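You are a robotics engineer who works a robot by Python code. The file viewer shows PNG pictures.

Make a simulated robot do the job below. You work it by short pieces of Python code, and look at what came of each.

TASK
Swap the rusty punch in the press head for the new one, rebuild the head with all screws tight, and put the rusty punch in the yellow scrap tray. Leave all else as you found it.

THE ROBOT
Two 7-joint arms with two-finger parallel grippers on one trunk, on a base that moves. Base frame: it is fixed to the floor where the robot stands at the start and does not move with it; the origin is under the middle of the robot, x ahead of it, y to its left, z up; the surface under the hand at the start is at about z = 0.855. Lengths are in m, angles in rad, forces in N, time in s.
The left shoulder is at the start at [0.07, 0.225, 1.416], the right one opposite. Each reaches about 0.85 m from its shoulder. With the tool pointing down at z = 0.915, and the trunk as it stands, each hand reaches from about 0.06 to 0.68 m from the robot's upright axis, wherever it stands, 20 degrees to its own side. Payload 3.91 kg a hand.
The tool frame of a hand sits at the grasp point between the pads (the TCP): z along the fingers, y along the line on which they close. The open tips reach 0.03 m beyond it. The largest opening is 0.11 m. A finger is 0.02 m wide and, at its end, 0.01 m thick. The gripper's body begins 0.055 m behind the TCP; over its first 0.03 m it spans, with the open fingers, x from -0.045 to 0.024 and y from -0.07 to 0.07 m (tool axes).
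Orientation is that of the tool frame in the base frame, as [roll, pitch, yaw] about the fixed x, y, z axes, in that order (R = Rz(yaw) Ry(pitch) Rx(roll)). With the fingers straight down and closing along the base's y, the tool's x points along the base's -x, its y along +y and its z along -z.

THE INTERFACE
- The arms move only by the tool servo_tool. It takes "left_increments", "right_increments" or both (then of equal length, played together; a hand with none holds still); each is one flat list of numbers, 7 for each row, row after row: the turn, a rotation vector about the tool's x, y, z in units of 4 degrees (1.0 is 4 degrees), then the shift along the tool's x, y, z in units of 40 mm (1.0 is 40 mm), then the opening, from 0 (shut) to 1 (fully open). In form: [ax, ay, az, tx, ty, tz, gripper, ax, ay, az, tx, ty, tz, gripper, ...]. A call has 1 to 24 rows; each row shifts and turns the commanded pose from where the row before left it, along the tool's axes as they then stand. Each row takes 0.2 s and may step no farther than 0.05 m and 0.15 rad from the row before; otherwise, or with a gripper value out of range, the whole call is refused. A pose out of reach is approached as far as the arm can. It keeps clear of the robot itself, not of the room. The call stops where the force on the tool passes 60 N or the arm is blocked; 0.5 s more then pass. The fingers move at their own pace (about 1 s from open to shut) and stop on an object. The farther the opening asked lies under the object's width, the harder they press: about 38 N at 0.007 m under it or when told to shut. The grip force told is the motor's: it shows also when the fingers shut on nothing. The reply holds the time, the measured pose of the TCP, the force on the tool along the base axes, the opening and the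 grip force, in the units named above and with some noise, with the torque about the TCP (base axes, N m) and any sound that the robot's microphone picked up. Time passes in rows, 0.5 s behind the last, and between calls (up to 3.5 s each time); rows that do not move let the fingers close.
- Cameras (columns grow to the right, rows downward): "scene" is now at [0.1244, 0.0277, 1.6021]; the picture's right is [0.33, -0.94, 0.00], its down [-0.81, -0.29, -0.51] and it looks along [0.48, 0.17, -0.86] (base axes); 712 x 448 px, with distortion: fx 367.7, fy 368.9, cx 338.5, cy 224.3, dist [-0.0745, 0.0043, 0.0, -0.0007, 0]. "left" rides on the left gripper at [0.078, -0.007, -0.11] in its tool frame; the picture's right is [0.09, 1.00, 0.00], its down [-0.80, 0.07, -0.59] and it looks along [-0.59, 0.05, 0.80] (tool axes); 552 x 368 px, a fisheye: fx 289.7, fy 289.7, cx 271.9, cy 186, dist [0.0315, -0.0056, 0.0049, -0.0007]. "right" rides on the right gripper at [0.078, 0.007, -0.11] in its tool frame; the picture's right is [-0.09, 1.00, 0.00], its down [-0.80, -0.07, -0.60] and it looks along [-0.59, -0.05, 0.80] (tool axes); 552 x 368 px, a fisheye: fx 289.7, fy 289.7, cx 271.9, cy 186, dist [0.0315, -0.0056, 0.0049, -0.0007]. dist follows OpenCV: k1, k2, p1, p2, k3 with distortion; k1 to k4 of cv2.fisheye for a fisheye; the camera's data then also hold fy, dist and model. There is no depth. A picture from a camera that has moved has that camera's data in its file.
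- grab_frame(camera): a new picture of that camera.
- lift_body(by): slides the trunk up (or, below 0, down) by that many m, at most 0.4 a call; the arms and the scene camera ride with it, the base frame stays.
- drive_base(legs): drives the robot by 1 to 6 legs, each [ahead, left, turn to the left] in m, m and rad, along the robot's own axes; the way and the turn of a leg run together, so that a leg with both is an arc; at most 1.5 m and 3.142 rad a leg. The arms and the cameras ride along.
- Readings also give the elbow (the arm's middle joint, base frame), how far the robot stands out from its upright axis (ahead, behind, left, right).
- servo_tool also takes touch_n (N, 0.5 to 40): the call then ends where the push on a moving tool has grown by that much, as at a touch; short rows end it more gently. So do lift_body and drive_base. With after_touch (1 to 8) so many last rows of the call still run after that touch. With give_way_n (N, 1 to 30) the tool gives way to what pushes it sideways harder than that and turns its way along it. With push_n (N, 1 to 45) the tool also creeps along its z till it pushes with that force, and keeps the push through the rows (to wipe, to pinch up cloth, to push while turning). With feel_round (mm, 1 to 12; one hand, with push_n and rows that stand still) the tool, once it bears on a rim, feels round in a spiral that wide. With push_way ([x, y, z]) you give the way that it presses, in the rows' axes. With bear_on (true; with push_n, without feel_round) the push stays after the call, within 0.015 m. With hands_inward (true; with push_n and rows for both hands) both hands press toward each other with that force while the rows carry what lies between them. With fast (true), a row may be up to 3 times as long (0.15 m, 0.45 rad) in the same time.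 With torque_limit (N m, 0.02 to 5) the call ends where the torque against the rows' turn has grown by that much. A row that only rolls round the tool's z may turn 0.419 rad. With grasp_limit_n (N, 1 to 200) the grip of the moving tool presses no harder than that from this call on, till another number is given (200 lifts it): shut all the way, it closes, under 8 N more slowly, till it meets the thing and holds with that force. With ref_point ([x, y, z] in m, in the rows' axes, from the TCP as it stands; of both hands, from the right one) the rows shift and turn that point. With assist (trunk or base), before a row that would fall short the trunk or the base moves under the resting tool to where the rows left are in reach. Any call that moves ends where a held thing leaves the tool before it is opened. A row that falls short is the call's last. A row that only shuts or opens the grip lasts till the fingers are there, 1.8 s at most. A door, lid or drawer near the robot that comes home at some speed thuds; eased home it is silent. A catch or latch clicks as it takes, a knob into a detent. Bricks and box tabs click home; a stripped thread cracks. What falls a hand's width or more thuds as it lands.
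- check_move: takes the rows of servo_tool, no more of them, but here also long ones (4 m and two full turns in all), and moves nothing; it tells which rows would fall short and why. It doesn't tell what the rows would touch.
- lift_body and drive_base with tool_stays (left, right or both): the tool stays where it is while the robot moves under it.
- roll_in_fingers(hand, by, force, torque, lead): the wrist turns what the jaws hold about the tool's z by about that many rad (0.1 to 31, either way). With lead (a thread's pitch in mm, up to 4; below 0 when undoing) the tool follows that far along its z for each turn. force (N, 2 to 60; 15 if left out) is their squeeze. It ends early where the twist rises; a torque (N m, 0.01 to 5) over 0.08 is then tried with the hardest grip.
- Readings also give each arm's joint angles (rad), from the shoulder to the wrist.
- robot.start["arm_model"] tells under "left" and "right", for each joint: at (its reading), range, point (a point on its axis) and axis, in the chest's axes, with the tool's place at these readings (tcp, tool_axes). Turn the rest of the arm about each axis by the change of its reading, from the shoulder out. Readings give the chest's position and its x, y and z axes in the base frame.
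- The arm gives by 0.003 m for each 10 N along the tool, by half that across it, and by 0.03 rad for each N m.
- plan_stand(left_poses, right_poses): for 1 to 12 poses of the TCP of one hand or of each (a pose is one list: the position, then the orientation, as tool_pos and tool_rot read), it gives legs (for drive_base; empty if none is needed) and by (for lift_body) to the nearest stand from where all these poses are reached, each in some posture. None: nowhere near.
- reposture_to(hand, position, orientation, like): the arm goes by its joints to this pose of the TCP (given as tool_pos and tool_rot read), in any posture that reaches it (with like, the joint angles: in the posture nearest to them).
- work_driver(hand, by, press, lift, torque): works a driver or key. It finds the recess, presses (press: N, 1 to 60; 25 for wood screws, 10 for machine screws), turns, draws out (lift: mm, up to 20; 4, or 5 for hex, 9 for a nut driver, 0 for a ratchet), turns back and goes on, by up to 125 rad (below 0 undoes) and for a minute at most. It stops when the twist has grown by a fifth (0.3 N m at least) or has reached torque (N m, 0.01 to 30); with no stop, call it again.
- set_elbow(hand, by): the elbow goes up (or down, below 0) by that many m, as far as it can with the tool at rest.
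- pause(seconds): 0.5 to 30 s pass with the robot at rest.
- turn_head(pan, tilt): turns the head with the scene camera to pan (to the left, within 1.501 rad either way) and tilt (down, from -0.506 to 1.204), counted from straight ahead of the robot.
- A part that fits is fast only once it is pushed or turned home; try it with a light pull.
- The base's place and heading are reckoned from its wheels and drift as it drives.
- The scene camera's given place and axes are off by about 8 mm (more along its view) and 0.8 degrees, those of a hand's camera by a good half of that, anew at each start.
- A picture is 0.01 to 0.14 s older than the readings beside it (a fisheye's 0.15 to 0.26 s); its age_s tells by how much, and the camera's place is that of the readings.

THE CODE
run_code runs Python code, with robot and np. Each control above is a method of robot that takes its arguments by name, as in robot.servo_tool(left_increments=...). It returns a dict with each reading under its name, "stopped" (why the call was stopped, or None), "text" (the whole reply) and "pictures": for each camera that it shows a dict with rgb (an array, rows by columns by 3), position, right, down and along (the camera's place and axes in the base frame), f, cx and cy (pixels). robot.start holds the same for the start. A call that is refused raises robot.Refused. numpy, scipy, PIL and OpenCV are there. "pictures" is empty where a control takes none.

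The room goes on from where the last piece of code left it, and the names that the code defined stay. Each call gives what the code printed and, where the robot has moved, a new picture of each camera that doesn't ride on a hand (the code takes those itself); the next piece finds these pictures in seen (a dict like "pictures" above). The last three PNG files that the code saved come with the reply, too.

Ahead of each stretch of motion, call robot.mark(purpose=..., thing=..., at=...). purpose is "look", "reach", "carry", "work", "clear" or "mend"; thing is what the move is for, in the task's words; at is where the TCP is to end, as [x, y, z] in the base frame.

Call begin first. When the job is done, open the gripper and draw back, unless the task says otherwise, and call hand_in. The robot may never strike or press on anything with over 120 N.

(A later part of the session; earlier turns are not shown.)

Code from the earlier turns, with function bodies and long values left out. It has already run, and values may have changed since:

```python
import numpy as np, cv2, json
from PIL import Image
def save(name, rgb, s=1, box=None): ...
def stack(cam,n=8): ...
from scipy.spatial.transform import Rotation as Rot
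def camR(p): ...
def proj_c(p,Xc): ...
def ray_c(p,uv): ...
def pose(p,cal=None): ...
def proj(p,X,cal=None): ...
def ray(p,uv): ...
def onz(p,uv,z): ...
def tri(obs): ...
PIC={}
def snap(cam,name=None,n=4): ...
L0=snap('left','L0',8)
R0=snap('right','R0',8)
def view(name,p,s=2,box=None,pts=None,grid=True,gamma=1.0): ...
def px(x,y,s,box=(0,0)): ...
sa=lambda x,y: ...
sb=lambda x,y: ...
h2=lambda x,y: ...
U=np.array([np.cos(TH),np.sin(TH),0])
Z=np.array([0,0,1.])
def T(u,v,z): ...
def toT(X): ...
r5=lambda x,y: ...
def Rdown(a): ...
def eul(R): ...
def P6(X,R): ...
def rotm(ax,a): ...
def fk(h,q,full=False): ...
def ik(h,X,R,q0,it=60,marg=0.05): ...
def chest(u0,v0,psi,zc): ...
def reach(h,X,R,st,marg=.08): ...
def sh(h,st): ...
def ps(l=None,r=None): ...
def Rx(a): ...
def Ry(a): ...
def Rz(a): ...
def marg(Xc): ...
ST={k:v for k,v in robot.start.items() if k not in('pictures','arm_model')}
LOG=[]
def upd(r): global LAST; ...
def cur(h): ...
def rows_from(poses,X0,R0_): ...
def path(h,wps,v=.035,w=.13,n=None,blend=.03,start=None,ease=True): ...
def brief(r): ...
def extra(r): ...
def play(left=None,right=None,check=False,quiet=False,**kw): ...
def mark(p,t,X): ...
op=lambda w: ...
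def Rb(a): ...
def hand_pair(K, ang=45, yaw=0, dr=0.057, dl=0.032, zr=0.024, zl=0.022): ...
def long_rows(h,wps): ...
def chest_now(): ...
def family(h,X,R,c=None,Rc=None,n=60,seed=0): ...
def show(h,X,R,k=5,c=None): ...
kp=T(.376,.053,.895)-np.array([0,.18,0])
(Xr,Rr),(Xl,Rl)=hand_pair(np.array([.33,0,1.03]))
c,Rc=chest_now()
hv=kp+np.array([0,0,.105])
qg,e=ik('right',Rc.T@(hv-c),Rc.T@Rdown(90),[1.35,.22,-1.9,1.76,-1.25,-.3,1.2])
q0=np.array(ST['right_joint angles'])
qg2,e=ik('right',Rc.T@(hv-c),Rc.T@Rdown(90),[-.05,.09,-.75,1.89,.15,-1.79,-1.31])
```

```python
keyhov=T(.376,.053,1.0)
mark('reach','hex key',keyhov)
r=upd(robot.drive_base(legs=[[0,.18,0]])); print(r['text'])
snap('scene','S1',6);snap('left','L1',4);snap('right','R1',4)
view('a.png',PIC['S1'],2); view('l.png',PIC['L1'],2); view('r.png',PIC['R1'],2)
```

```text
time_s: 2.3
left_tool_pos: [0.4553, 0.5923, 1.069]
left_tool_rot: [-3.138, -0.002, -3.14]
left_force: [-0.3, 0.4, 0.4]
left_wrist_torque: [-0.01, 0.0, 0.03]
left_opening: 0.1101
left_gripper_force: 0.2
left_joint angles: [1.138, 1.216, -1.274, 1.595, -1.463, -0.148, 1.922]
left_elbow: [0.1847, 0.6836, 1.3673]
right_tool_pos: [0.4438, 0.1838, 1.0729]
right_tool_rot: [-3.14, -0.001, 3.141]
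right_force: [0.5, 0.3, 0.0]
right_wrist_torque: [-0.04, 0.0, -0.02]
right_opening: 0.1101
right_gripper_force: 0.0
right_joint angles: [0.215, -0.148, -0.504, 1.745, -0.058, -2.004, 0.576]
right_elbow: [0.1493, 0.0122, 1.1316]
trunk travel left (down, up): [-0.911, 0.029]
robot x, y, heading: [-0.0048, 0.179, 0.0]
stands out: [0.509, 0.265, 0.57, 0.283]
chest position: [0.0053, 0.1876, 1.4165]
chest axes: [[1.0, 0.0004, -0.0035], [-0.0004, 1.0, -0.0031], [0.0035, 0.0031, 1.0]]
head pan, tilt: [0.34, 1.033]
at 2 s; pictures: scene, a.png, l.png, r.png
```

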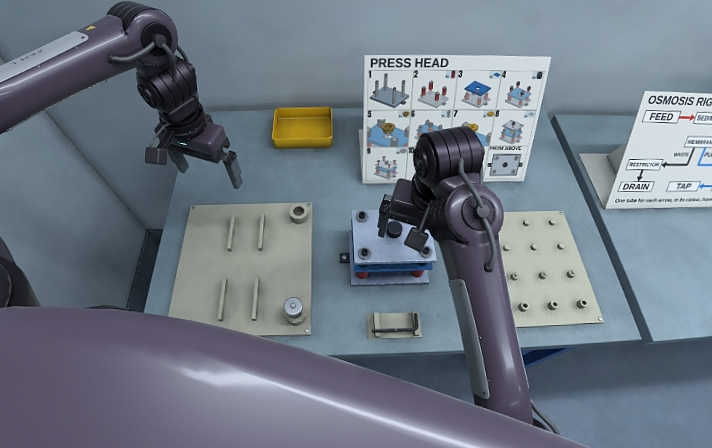

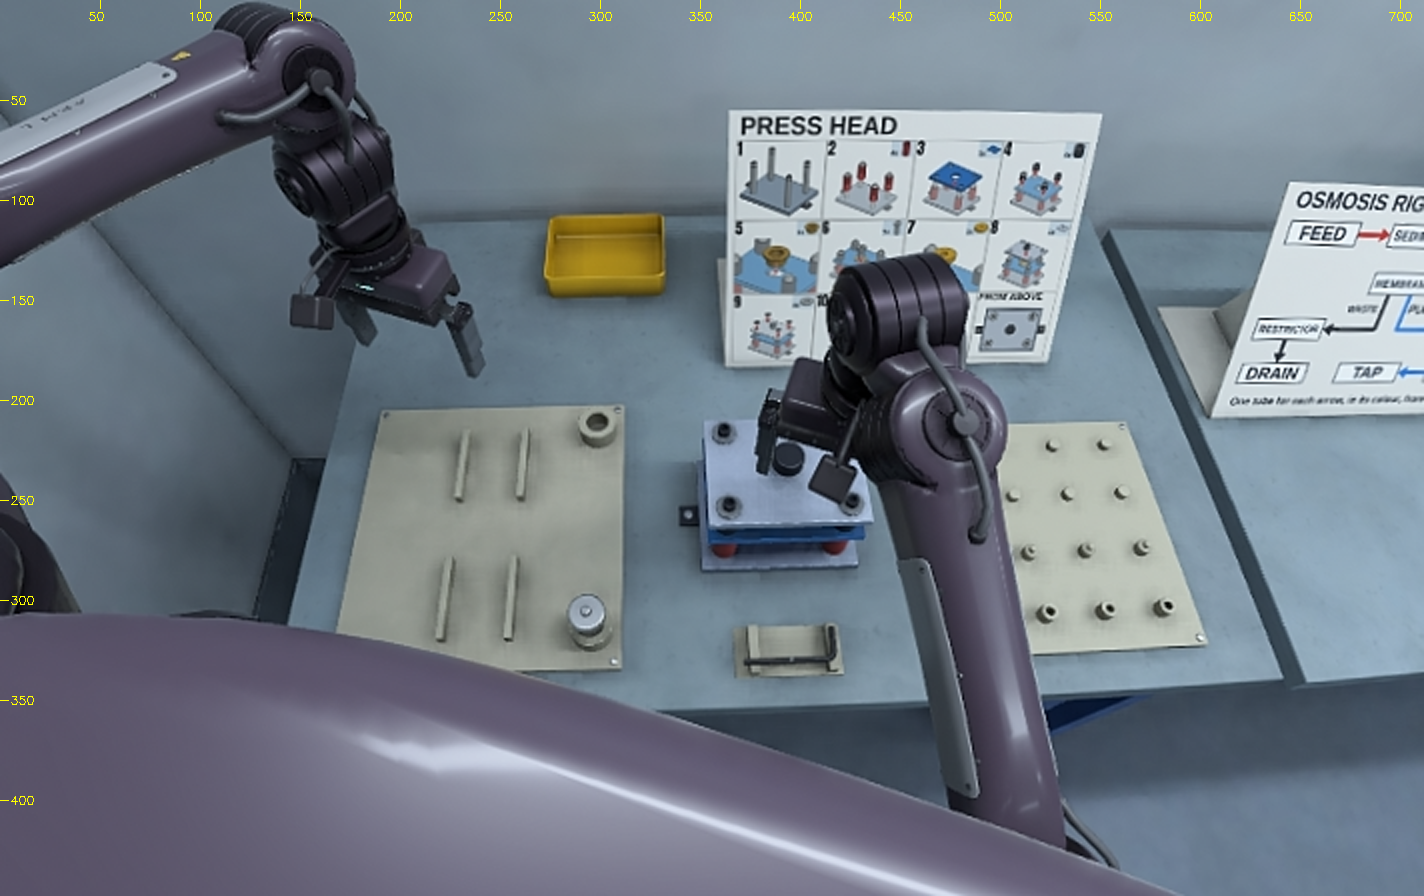

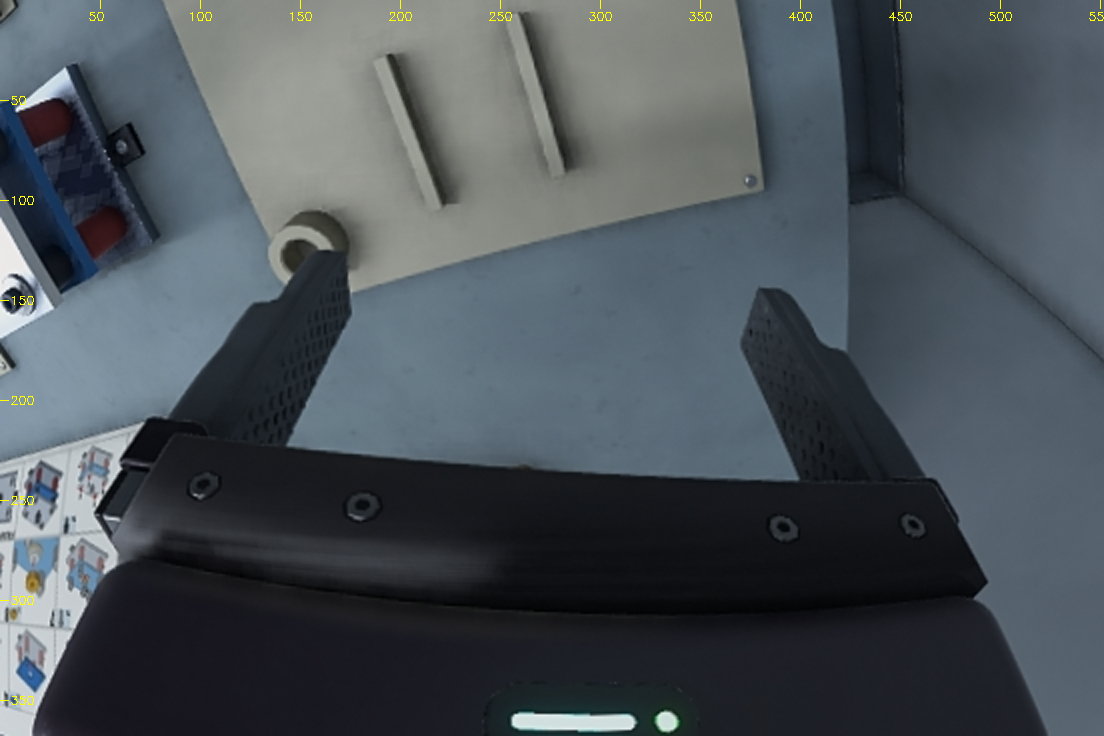

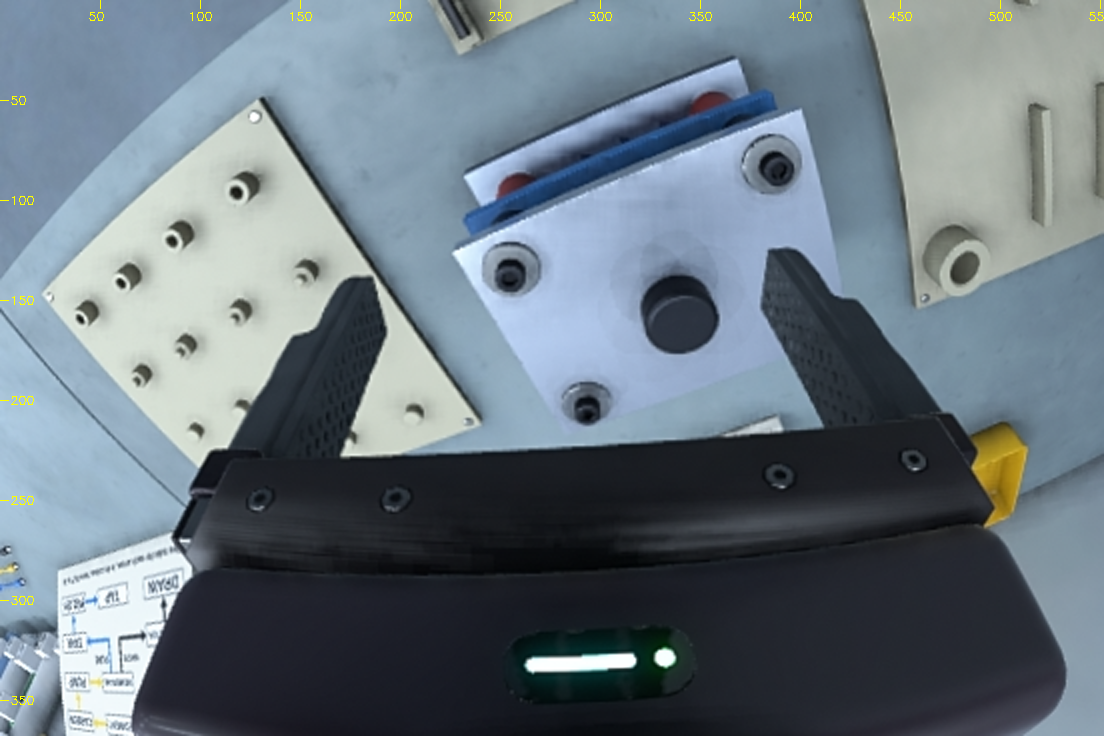

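```python
S1=PIC['S1'];L1=PIC['L1'];R1=PIC['R1']
view('a.png',S1,12,(470,100,545,190),grid=False); view('b.png',S1,14,(360,303,430,345)); view('r.png',R1,6,(200,0,430,220),gamma=.8)
```

```text
at 2 s; pictures: a.png, b.png, r.png
```

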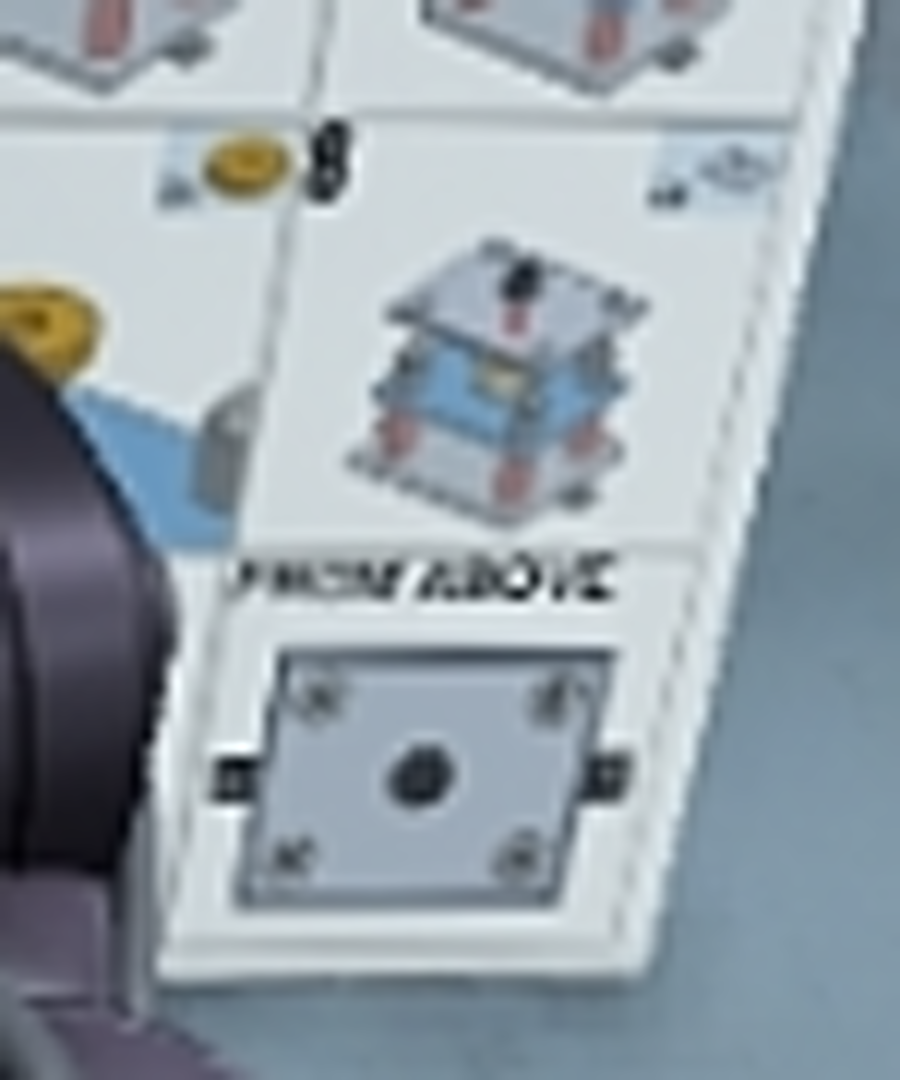

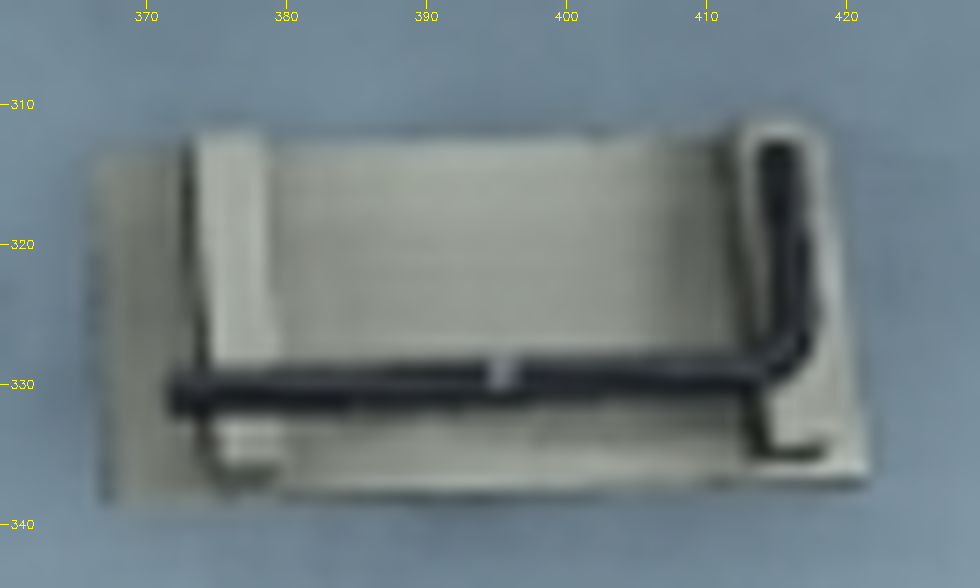

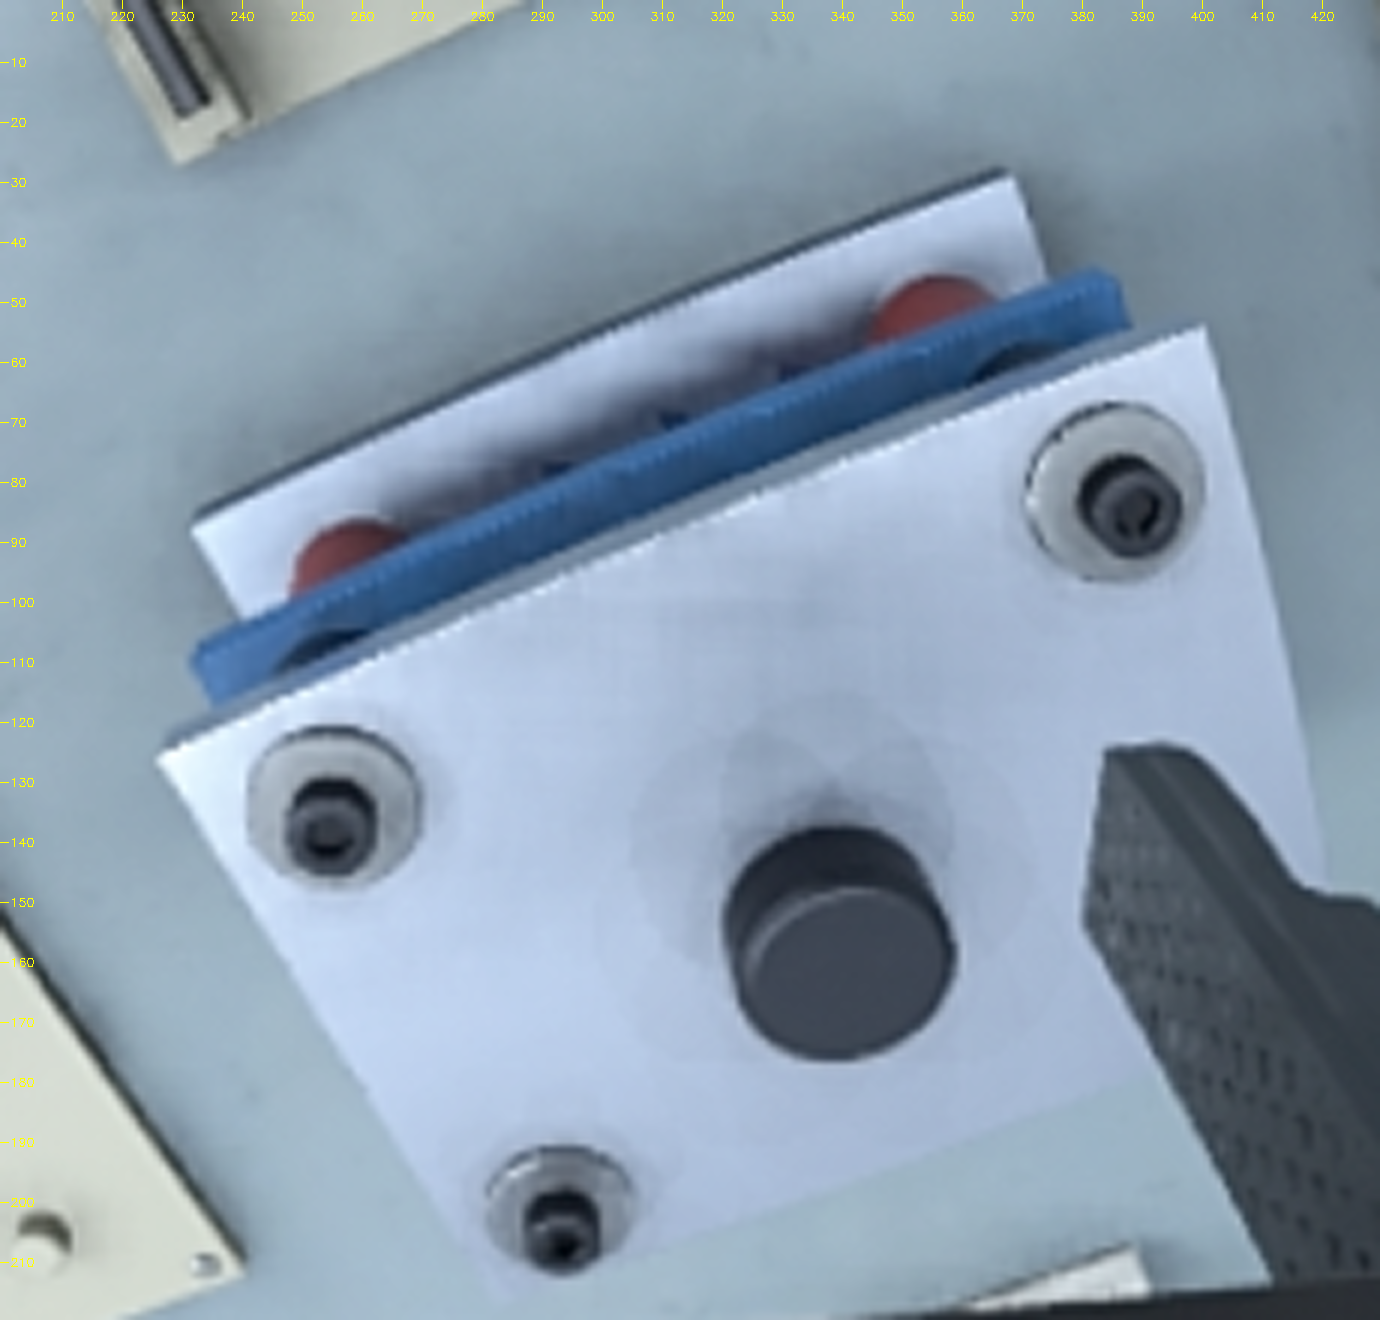

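```python
PIC['S0']['stand']=PIC['L0']['stand']=PIC['R0']['stand']=0
for n in('S1','L1','R1'): PIC[n]['stand']=1
STAND=1
_snap=snap
def snap(cam,name=None,n=4):
    p=_snap(cam,name,n); p['stand']=STAND; p.pop('rd',None)
    p['ST']={k:v for k,v in ST.items() if k!='text'}; return p
keyhov=T(.376,.053,.99)
c,Rc=chest_now()
qg2,e=ik('right',Rc.T@(keyhov-c),Rc.T@Rdown(90),[-.05,.09,-.75,1.89,.15,-1.79,-1.31]); print(qg2.round(2),e)
r=upd(robot.reposture_to(hand='right',position=[float(x) for x in keyhov],orientation=[float(x) for x in eul(Rdown(90))],like=[float(x) for x in qg2])); print(brief(r),extra(r),ST['right_joint angles'])
R2=snap('right','R2'); S2=snap('scene','S2')
view('r.png',R2,2.5)
```

```text
[-0.05  0.09 -0.74  1.91  0.15 -1.8  -1.32] 3.247609566062949e-05
t=4.4 stopped=stopped (right hand): the force on the tool passed its limit at 64 N (the readings are from after the stop); the commanded pose is now the measured one
 l T[0.621  0.4061 1.0742] rv[ -0.2  -0.4 -19.9] F[-0.6  0.7 -0.1] M[-0.04 -0.02  0.  ] op 0.1101 gf 0
 r T[0.4543 0.0345 0.9899] rv[-9.  -8.2 50.5] F[-1.3  0.8 -0.5] M[-0.   -0.03 -0.01] op 0.1101 gf 0 {'stops so far': '1, the hardest at 64 N', 'stopped (right hand)': 'the force on the tool passed its limit at 64 N (the readings are from after the stop); the commanded pose is now the measured one'} [0.106, 0.089, -0.721, 1.763, -0.058, -1.632, -0.452]
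at 4 s; hardest force stop 64 N; pictures: scene, r.png
```

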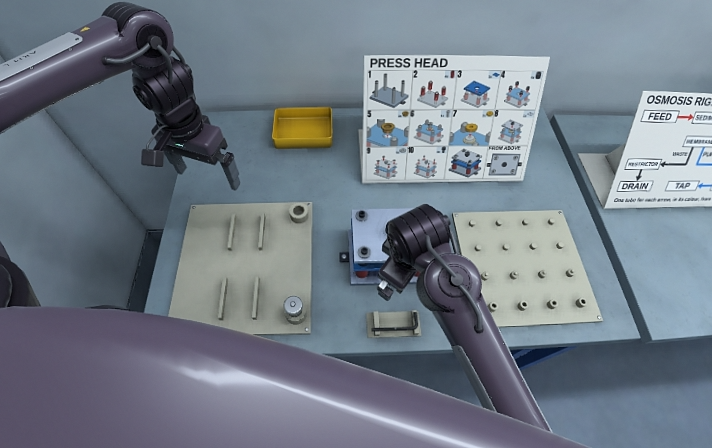

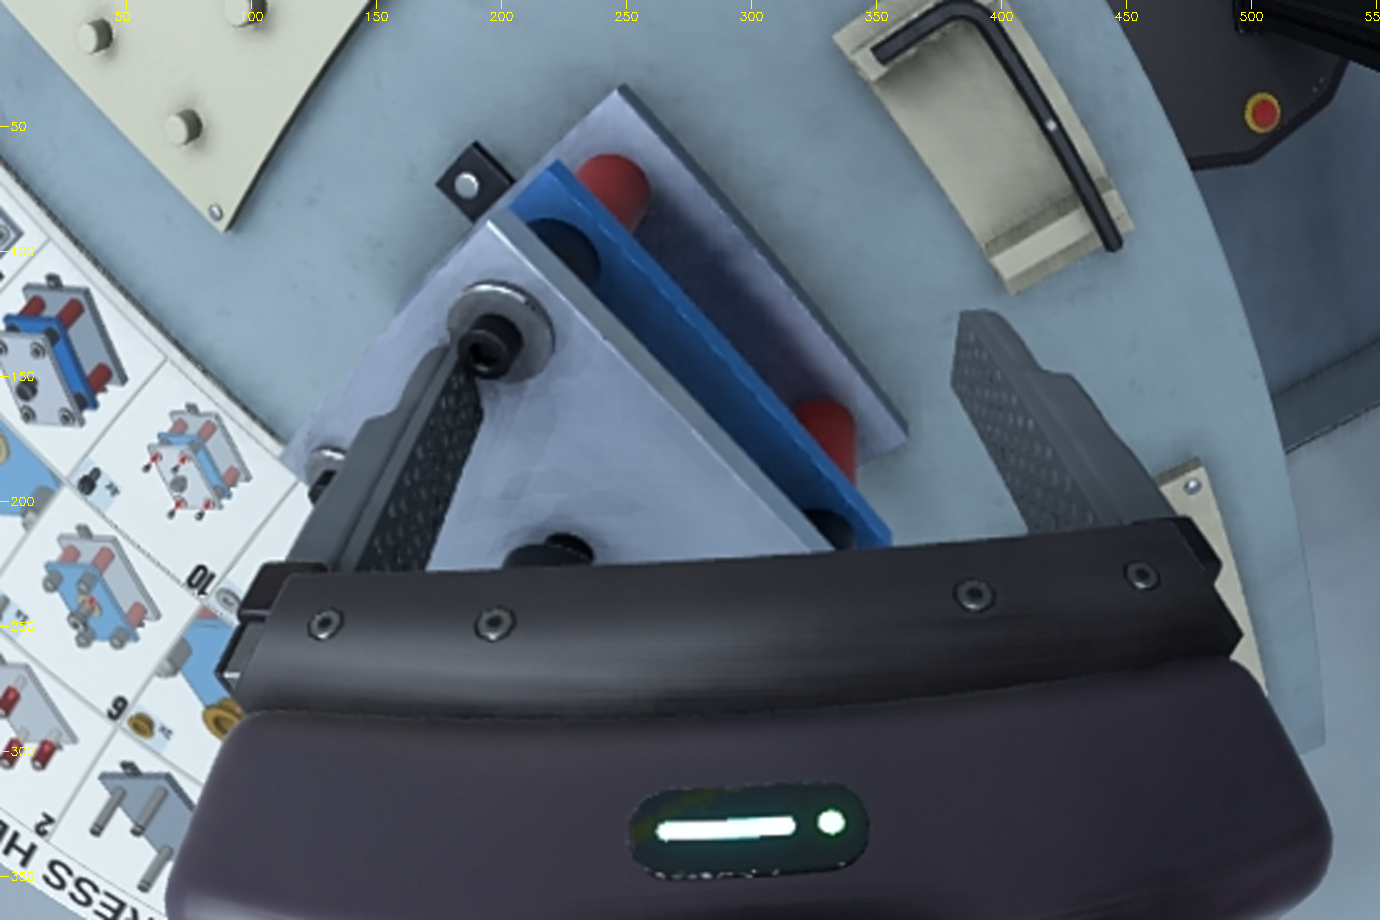

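```python
X,R=cur('right')
for sy in(-1,1): print(toT(X+R@np.array([0,sy*.06,.03])))
keyhov=T(.376,.053,.975)
p=path('right',[(X+.022*Z-.006*U,None,1),(T(.40,.048,1.005),Rdown(78),op(.06)),(keyhov,Rdown(90),op(.04))],v=.025,w=.1)
play(right=p,check=True)
play(right=p+path('right',[(T(.376,.053,.895),)],start=p[-1][:2]),check=True)
view('r.png',R2,6,(330,0,470,130)); view('a.png',R2,6,(140,70,280,200),gamma=.7)
```

```text
[ 0.5053 -0.0054  0.9722]
[0.4147 0.0697 0.9488]
check 11 rows: every row is in reach
check 16 rows: every row is in reach
at 4 s; pictures: scene, r.png, a.png
```

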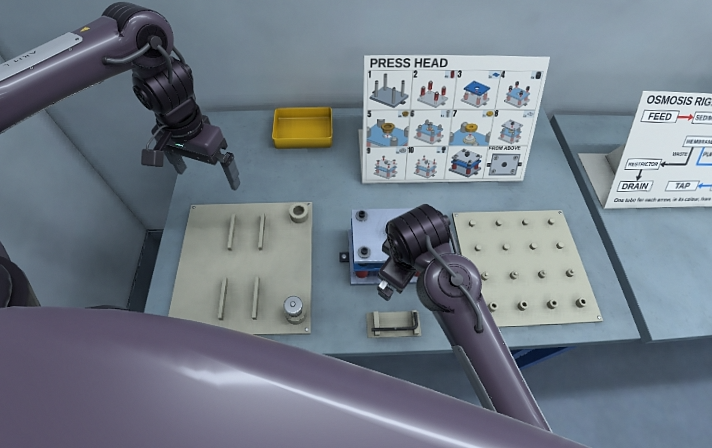

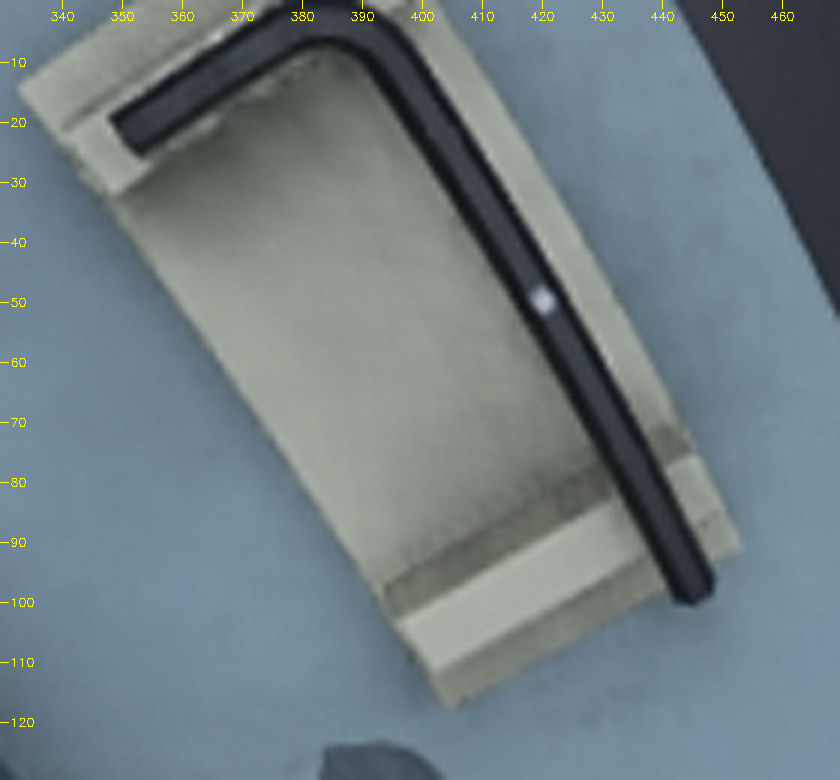

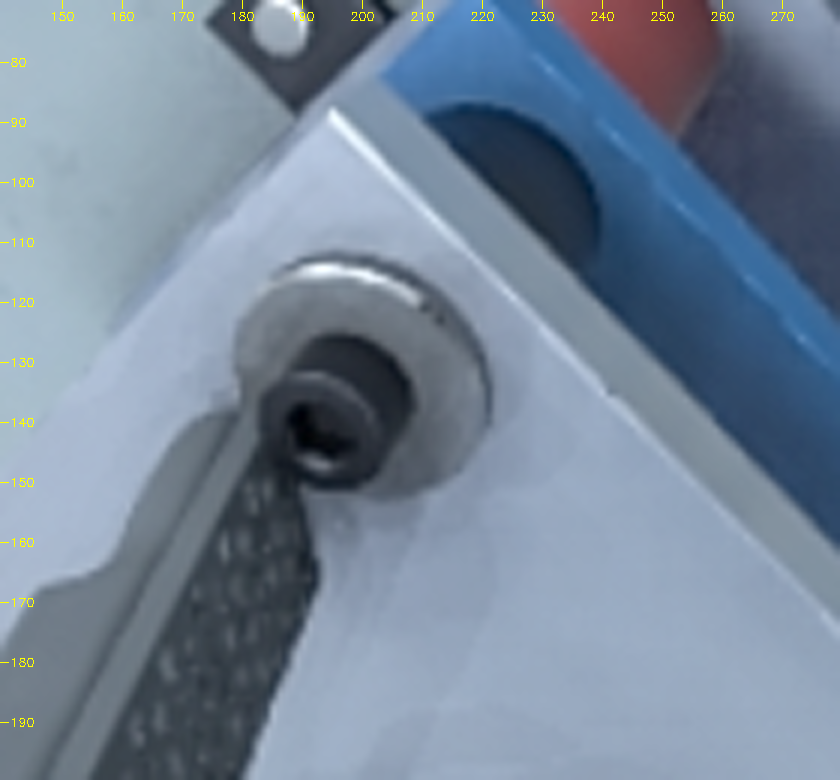

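```python
X,R=cur('right')
keyhov=T(.376,.053,.985)
mark('mend','hex key',keyhov)
p=path('right',[(X+.032*Z-.002*R[:,1],None,1),(T(.40,.048,1.015),Rdown(78),op(.06)),(keyhov,Rdown(90),op(.04))],v=.025,w=.1,blend=.012)
r=play(right=p); print(ST['right_joint angles'],ST['chest position'])
R3=snap('right','R3'); S3=snap('scene','S3')
view('r.png',R3,2.5)
```

```text
t=8.2 stopped=None
 l T[0.6307 0.3997 1.0702] rv[ -0.1   0.  -20.1] F[-0.2 -0.3  0.7] M[ 0.03 -0.01  0.02] op 0.1101 gf 0
 r T[0.3834 0.0481 0.9845] rv[ 1.6 -0.1 89.3] F[-0.7 -0.6  0. ] M[0.01 0.01 0.04] op 0.0404 gf 0 {"right joints allow a turn about the tool's z of": [0.524, -0.873], 'stops so far': '1, the hardest at 64 N'}
[-0.136, -0.054, -0.508, 1.88, -0.401, -1.813, -1.018] [0.005, 0.1845, 1.4169]
at 8 s; pictures: scene, r.png
```

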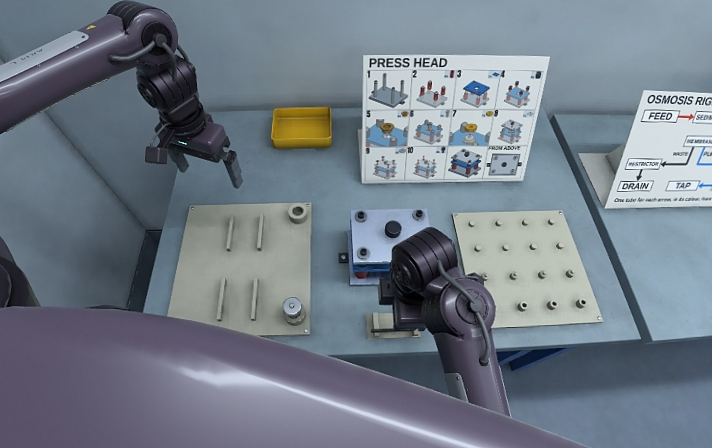

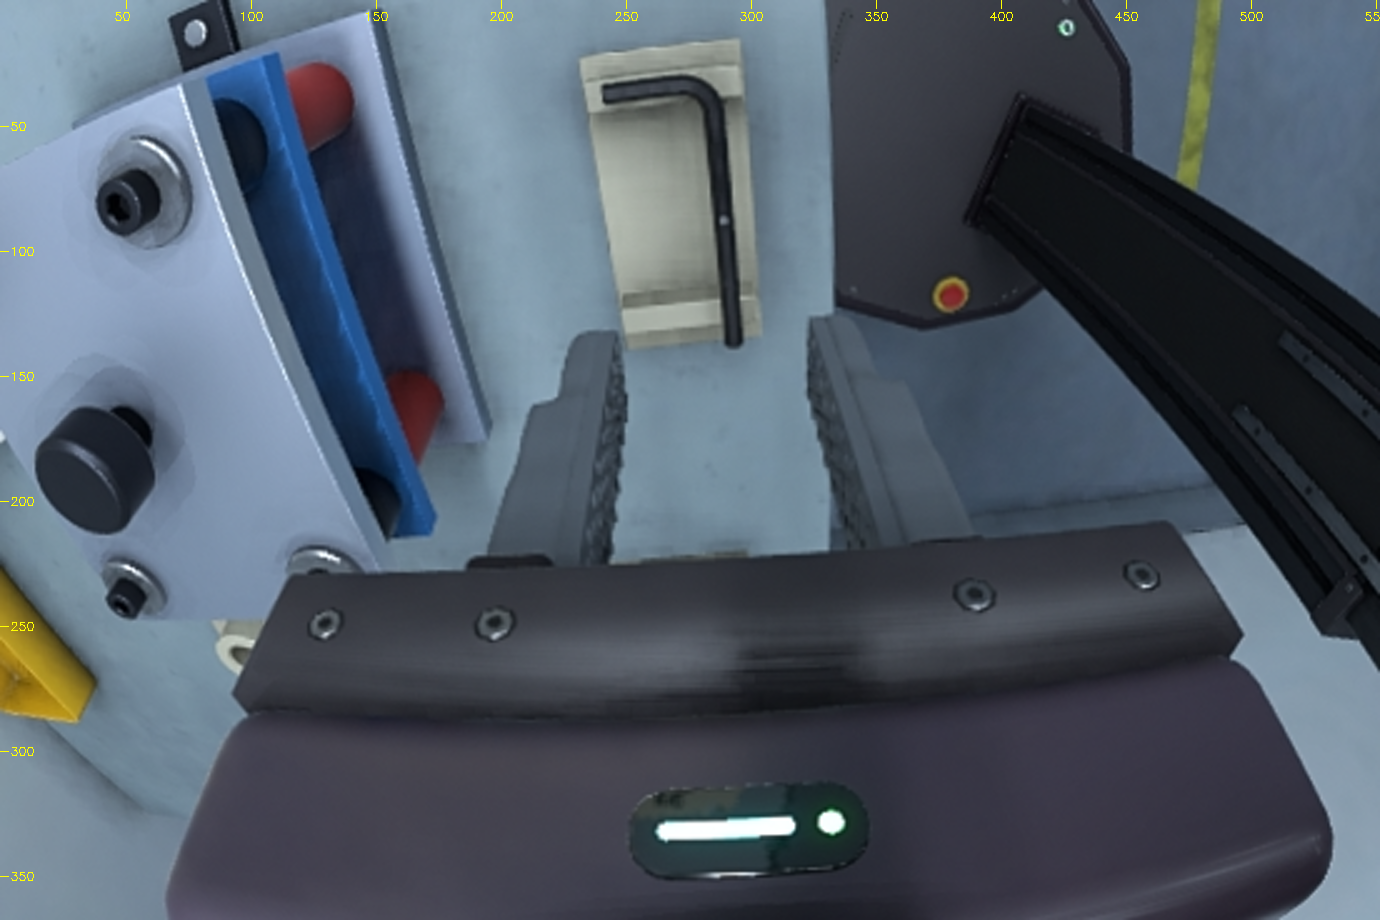

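```python
def toolpose(p):
    h=p['cam']; return np.array(p['ST'][h+'_tool_pos']),Rot.from_euler('xyz',p['ST'][h+'_tool_rot']).as_matrix()
for n in('S0','L0','R0'): PIC[n]['ST']={k:v for k,v in robot.start.items() if k not in('pictures','arm_model','text')}; PIC[n].pop('rd',None)
for n in('S1','L1','R1'): PIC[n]['ST']=LOG[0]; PIC[n].pop('rd',None)
for n in ['R0','R1','R2','R3','L0','L1']:
    p=PIC[n]; X,R=toolpose(p); print(n,R.T@(p['position']-X),Rot.from_matrix(R.T@camR(p)).as_rotvec())
def fingerpts(p):
    X,R=toolpose(p); w=p['ST'][p['cam']+'_opening']/2
    return np.array([X+R@np.array([a,b*w,.03]) for b in(-1,1) for a in(.01,-.01)])
view('a.png',R3,7,(215,5,375,185),pts=proj(R3,fingerpts(R3)),gamma=.8)
view('b.png',R3,5,(0,0,210,270),gamma=.8)
im1=view(None,R0,8,(150,120,210,190),pts=proj(R0,fingerpts(R0)),gamma=.6); im2=view(None,R0,8,(360,105,420,175),pts=proj(R0,fingerpts(R0)),gamma=.6)
im3=view(None,L0,8,(140,110,200,180),pts=proj(L0,fingerpts(L0)),gamma=.6); im4=view(None,L0,8,(355,125,415,195),pts=proj(L0,fingerpts(L0)),gamma=.6)
Image.fromarray(np.vstack([np.hstack([im1,im2]),np.hstack([im3,im4])])).save('c.png')
```

```text
R0 [ 0.0777  0.0067 -0.1082] [-0.4812 -0.5251  1.5964]
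R1 [ 0.0789  0.0084 -0.1105] [-0.4802 -0.5267  1.5957]
R2 [ 0.0771  0.0072 -0.1089] [-0.4808 -0.5269  1.5955]
R3 [ 0.0787  0.0081 -0.1112] [-0.4787 -0.5261  1.597 ]
L0 [ 0.0762 -0.0086 -0.1092] [-0.5148 -0.4712  1.4274]
L1 [ 0.0784 -0.0066 -0.1118] [-0.5146 -0.4705  1.4284]
at 8 s; pictures: a.png, b.png, c.png
```

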